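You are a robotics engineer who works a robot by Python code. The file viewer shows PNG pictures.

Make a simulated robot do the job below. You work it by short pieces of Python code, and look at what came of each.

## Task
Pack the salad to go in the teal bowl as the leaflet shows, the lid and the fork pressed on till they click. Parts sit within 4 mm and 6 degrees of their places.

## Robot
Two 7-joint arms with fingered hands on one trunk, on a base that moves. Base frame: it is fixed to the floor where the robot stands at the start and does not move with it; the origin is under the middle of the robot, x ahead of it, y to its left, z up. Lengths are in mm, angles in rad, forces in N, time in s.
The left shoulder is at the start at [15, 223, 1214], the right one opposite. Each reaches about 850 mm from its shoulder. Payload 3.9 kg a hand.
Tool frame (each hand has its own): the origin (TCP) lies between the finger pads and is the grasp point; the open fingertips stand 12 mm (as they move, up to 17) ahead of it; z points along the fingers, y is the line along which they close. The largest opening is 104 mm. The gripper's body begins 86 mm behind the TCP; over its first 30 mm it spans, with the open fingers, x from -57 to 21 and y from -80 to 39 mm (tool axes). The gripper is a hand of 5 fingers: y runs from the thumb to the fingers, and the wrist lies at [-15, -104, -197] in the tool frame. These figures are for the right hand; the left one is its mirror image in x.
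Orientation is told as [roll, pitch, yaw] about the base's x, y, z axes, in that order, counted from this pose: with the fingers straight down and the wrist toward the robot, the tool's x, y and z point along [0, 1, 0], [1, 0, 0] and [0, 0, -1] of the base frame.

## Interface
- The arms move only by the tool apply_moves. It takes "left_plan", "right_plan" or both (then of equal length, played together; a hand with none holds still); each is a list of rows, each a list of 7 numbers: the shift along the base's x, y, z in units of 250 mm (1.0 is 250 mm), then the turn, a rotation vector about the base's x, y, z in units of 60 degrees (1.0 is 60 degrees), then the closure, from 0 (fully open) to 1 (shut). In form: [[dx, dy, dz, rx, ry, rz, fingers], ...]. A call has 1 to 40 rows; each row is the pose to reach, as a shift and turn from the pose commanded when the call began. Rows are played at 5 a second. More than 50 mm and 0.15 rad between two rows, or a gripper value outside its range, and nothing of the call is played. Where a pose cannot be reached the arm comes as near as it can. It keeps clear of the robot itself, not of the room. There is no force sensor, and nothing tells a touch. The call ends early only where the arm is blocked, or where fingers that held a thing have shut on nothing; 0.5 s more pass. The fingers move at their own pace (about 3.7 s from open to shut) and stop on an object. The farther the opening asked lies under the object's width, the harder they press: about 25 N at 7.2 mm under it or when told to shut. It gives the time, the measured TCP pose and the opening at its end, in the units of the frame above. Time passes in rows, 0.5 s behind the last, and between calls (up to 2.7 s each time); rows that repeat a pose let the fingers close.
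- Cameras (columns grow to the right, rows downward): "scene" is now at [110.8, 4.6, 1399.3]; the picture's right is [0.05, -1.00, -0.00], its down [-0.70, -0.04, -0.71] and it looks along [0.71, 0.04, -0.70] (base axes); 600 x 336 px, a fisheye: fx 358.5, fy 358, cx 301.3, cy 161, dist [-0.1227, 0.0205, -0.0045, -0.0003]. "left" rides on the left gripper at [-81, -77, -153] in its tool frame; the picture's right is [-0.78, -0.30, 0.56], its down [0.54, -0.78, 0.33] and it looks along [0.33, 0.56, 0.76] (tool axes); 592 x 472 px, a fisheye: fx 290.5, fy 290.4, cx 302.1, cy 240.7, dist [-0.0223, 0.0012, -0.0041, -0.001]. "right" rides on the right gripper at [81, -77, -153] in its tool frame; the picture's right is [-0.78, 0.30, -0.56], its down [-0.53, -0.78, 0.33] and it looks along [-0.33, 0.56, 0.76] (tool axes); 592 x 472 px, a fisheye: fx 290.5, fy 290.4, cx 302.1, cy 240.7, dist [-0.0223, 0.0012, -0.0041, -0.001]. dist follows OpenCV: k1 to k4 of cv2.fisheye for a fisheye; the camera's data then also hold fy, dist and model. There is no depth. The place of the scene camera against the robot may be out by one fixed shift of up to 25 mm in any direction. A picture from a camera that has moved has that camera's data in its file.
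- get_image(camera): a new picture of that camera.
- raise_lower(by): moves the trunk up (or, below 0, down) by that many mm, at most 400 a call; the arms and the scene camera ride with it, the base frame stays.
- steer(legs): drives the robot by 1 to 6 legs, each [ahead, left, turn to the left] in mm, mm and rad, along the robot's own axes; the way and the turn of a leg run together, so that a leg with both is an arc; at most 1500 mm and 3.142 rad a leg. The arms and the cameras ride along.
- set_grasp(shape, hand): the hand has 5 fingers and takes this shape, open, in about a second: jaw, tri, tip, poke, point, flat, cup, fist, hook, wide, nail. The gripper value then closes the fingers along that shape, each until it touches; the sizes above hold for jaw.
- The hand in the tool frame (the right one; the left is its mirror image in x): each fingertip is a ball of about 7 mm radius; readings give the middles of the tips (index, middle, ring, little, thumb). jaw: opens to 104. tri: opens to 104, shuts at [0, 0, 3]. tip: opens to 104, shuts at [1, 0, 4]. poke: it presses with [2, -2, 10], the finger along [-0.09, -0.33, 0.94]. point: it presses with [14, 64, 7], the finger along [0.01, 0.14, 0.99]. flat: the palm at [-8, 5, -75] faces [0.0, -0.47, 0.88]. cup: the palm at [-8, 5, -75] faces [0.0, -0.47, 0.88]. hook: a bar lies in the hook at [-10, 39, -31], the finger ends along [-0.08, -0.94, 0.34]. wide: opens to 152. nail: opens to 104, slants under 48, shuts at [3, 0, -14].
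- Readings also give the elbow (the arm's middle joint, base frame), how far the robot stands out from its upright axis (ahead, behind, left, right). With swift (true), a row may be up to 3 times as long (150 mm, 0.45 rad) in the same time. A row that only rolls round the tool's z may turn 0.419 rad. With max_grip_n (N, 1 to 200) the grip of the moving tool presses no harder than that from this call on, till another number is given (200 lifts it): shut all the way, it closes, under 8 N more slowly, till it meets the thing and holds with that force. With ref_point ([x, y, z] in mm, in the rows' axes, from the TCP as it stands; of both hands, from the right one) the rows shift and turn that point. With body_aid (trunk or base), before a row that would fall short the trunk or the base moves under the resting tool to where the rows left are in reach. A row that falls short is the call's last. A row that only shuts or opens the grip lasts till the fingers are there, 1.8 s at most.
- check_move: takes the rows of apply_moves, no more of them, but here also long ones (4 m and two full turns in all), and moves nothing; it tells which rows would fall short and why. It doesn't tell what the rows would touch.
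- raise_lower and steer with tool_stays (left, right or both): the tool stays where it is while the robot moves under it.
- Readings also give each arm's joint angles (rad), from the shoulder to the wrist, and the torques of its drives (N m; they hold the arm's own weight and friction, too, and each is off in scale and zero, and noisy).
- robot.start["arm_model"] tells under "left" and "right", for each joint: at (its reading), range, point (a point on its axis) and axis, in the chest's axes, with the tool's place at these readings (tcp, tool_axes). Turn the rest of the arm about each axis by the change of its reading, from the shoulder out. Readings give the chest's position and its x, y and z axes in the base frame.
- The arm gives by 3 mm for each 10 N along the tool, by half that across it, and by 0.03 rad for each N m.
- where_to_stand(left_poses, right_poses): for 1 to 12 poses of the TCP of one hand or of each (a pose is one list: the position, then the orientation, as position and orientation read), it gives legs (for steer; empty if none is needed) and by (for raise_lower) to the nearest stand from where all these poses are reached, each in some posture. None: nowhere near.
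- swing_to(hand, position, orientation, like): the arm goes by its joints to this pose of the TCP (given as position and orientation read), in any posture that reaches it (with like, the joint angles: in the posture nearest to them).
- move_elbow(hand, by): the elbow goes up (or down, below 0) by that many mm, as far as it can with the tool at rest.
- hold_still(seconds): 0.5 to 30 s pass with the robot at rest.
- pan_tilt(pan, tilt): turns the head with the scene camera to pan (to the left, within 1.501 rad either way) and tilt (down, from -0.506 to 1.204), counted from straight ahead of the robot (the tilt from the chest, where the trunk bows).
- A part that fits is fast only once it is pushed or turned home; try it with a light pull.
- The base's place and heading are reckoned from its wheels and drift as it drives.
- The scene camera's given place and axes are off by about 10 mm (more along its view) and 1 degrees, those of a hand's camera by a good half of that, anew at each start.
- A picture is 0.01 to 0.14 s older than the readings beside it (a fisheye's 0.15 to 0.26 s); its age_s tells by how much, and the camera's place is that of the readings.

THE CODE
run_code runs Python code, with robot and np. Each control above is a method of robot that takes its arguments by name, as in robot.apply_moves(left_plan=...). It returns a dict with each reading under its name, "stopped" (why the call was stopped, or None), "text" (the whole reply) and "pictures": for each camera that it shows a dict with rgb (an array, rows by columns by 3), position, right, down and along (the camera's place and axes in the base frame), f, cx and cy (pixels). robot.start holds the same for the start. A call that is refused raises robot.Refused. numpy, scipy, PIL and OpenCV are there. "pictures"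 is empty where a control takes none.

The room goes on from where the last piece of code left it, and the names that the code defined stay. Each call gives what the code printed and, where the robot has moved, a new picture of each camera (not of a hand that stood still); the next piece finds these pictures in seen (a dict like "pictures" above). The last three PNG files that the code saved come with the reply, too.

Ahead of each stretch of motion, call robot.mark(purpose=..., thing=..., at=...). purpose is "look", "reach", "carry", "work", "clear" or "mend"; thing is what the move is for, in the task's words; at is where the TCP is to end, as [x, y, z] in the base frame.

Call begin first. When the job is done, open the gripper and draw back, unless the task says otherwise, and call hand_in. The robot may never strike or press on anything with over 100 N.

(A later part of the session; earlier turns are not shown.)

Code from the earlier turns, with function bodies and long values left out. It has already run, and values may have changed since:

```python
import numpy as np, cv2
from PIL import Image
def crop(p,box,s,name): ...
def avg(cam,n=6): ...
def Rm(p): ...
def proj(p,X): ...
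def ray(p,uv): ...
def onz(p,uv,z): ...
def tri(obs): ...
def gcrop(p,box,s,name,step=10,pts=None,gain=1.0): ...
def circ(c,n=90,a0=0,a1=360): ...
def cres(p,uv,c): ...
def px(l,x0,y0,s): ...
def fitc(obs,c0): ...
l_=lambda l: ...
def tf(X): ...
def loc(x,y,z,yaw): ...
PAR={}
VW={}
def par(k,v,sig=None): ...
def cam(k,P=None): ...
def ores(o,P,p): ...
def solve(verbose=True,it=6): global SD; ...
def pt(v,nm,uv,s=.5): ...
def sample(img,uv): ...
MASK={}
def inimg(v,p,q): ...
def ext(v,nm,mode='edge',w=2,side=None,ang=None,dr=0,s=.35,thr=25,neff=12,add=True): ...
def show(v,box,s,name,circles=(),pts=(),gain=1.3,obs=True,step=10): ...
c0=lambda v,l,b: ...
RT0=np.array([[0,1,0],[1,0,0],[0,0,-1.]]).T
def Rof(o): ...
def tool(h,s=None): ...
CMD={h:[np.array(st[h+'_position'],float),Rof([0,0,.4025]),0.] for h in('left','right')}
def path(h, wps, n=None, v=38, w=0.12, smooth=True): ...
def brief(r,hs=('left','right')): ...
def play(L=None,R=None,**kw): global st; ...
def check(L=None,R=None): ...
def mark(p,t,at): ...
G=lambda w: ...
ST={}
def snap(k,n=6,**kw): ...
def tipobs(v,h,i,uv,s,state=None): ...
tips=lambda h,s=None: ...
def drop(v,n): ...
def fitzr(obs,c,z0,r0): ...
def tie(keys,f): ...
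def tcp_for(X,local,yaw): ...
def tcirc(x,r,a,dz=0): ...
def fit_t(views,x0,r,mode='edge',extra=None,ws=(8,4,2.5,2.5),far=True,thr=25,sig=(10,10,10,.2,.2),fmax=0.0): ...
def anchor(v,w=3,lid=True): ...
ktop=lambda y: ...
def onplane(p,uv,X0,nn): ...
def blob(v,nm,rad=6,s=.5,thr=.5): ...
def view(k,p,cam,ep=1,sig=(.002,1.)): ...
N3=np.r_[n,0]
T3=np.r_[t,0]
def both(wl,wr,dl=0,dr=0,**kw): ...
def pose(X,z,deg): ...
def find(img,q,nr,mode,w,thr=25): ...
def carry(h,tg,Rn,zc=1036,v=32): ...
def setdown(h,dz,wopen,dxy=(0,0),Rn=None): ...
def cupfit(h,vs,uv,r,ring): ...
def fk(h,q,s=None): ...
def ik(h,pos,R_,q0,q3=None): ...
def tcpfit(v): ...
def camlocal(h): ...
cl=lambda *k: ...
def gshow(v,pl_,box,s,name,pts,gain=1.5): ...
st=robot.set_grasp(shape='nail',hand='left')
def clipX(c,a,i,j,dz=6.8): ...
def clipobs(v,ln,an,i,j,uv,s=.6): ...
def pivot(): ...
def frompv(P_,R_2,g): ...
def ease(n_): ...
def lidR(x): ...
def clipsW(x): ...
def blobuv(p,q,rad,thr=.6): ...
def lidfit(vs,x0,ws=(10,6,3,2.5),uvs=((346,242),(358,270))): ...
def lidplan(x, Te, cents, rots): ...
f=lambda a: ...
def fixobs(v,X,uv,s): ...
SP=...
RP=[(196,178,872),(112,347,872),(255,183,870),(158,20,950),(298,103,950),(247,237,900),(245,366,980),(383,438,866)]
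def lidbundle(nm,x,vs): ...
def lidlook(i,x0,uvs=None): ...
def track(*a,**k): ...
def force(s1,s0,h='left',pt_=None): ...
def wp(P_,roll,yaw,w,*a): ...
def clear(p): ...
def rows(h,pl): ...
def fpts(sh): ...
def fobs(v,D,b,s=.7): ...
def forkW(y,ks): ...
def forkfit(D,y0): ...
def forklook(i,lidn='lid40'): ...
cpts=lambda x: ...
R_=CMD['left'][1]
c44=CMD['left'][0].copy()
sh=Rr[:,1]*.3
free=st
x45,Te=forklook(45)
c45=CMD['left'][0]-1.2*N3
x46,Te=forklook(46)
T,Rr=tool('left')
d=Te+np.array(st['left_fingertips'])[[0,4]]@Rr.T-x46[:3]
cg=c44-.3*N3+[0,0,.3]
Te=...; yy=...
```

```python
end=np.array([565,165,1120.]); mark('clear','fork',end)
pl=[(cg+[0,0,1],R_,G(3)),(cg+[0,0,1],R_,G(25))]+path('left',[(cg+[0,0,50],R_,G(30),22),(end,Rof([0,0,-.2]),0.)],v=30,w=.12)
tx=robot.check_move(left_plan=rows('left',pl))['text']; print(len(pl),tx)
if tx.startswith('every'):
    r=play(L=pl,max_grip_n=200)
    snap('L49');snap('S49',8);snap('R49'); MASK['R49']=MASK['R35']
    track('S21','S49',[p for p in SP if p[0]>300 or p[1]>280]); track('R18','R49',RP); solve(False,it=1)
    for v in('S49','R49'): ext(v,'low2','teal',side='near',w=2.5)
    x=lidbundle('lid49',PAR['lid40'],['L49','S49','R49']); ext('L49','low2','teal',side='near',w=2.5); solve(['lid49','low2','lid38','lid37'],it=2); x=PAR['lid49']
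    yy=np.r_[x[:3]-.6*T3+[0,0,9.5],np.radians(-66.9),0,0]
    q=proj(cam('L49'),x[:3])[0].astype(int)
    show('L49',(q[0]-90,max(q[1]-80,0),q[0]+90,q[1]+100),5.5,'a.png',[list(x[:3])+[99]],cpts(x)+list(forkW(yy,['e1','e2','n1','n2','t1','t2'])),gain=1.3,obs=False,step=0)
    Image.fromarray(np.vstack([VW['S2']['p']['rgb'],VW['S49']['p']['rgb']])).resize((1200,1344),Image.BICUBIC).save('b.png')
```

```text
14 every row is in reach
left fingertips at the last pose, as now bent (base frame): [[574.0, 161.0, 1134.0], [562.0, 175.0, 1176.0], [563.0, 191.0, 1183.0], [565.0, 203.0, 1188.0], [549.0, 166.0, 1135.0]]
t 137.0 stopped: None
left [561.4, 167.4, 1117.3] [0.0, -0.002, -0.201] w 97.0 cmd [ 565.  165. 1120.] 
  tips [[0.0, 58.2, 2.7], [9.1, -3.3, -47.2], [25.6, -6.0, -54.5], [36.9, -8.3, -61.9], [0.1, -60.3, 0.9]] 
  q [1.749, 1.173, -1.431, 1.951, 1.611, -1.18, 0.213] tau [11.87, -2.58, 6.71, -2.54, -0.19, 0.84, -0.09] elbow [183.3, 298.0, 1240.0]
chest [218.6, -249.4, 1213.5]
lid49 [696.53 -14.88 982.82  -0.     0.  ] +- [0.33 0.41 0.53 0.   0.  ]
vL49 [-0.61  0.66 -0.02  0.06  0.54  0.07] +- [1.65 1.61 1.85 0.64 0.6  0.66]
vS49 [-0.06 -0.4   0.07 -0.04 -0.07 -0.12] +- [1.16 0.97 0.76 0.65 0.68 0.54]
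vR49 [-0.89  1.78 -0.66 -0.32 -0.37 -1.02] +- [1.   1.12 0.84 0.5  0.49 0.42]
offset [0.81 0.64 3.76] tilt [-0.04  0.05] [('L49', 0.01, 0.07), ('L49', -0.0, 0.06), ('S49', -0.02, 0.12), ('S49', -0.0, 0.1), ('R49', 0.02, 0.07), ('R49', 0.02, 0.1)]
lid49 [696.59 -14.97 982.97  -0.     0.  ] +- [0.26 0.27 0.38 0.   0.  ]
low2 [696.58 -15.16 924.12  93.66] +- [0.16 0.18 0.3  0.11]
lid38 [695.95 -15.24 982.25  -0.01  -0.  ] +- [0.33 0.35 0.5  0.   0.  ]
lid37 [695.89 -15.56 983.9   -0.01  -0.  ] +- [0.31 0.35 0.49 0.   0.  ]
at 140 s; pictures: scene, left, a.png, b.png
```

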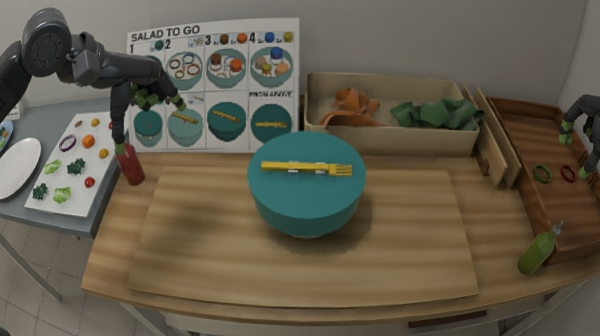

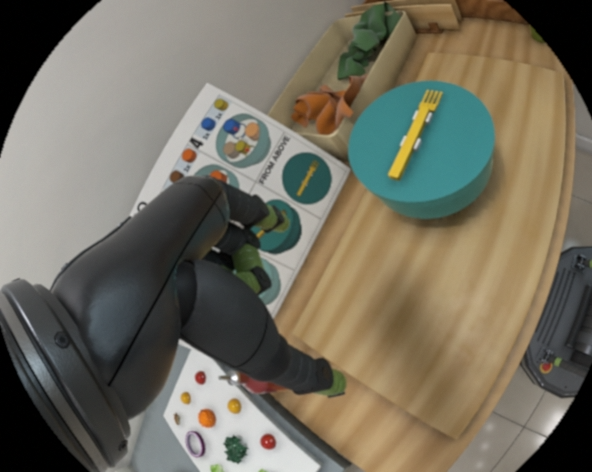

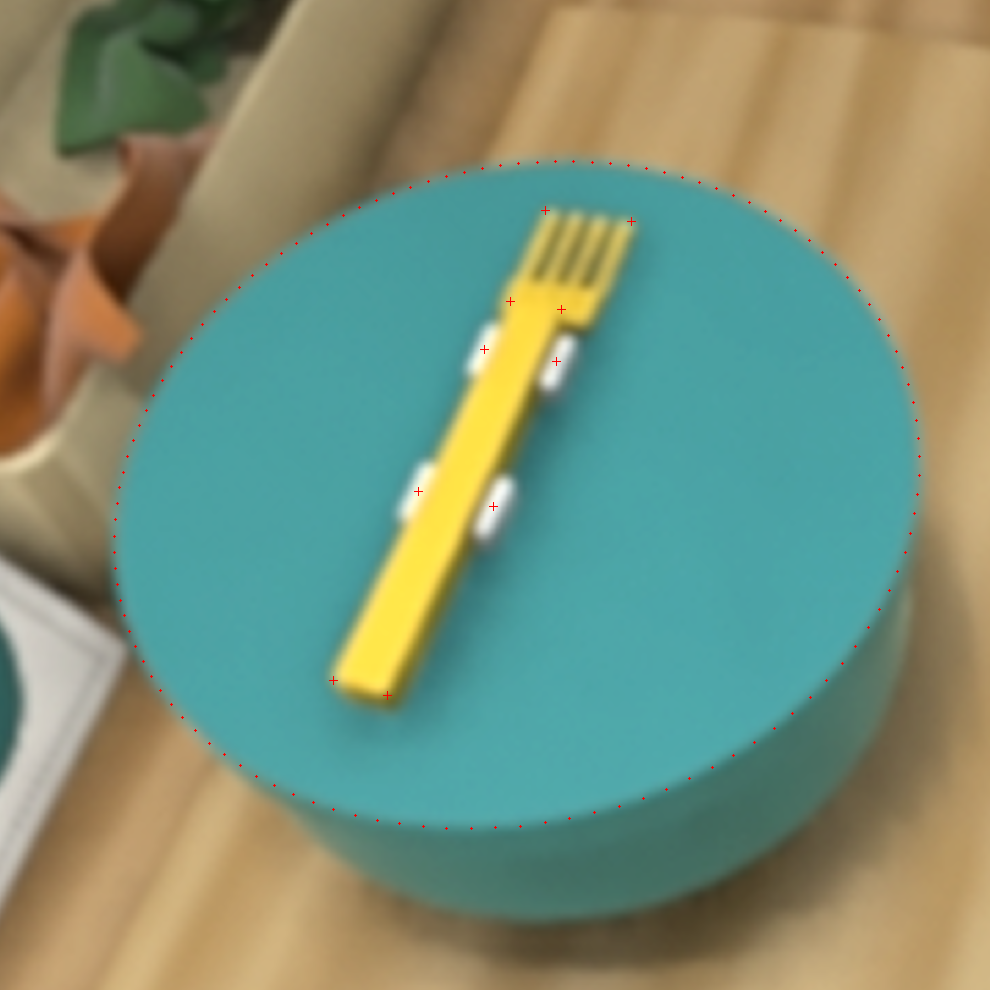

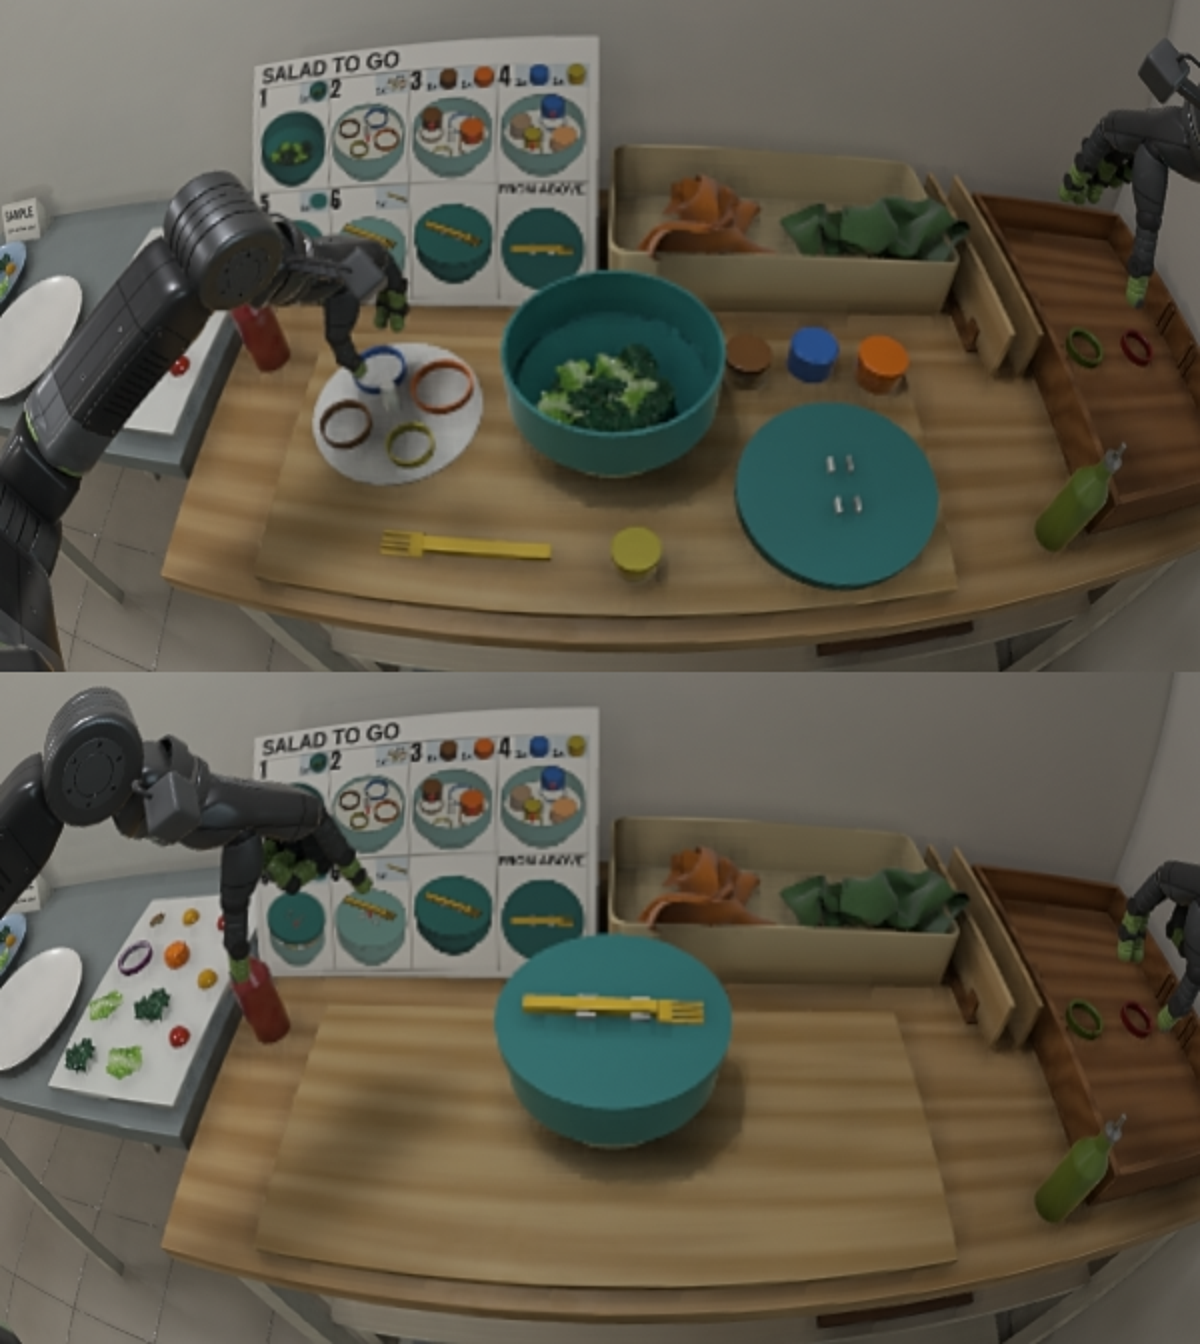

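Request:
hand_in()

```text
Handed in.
```

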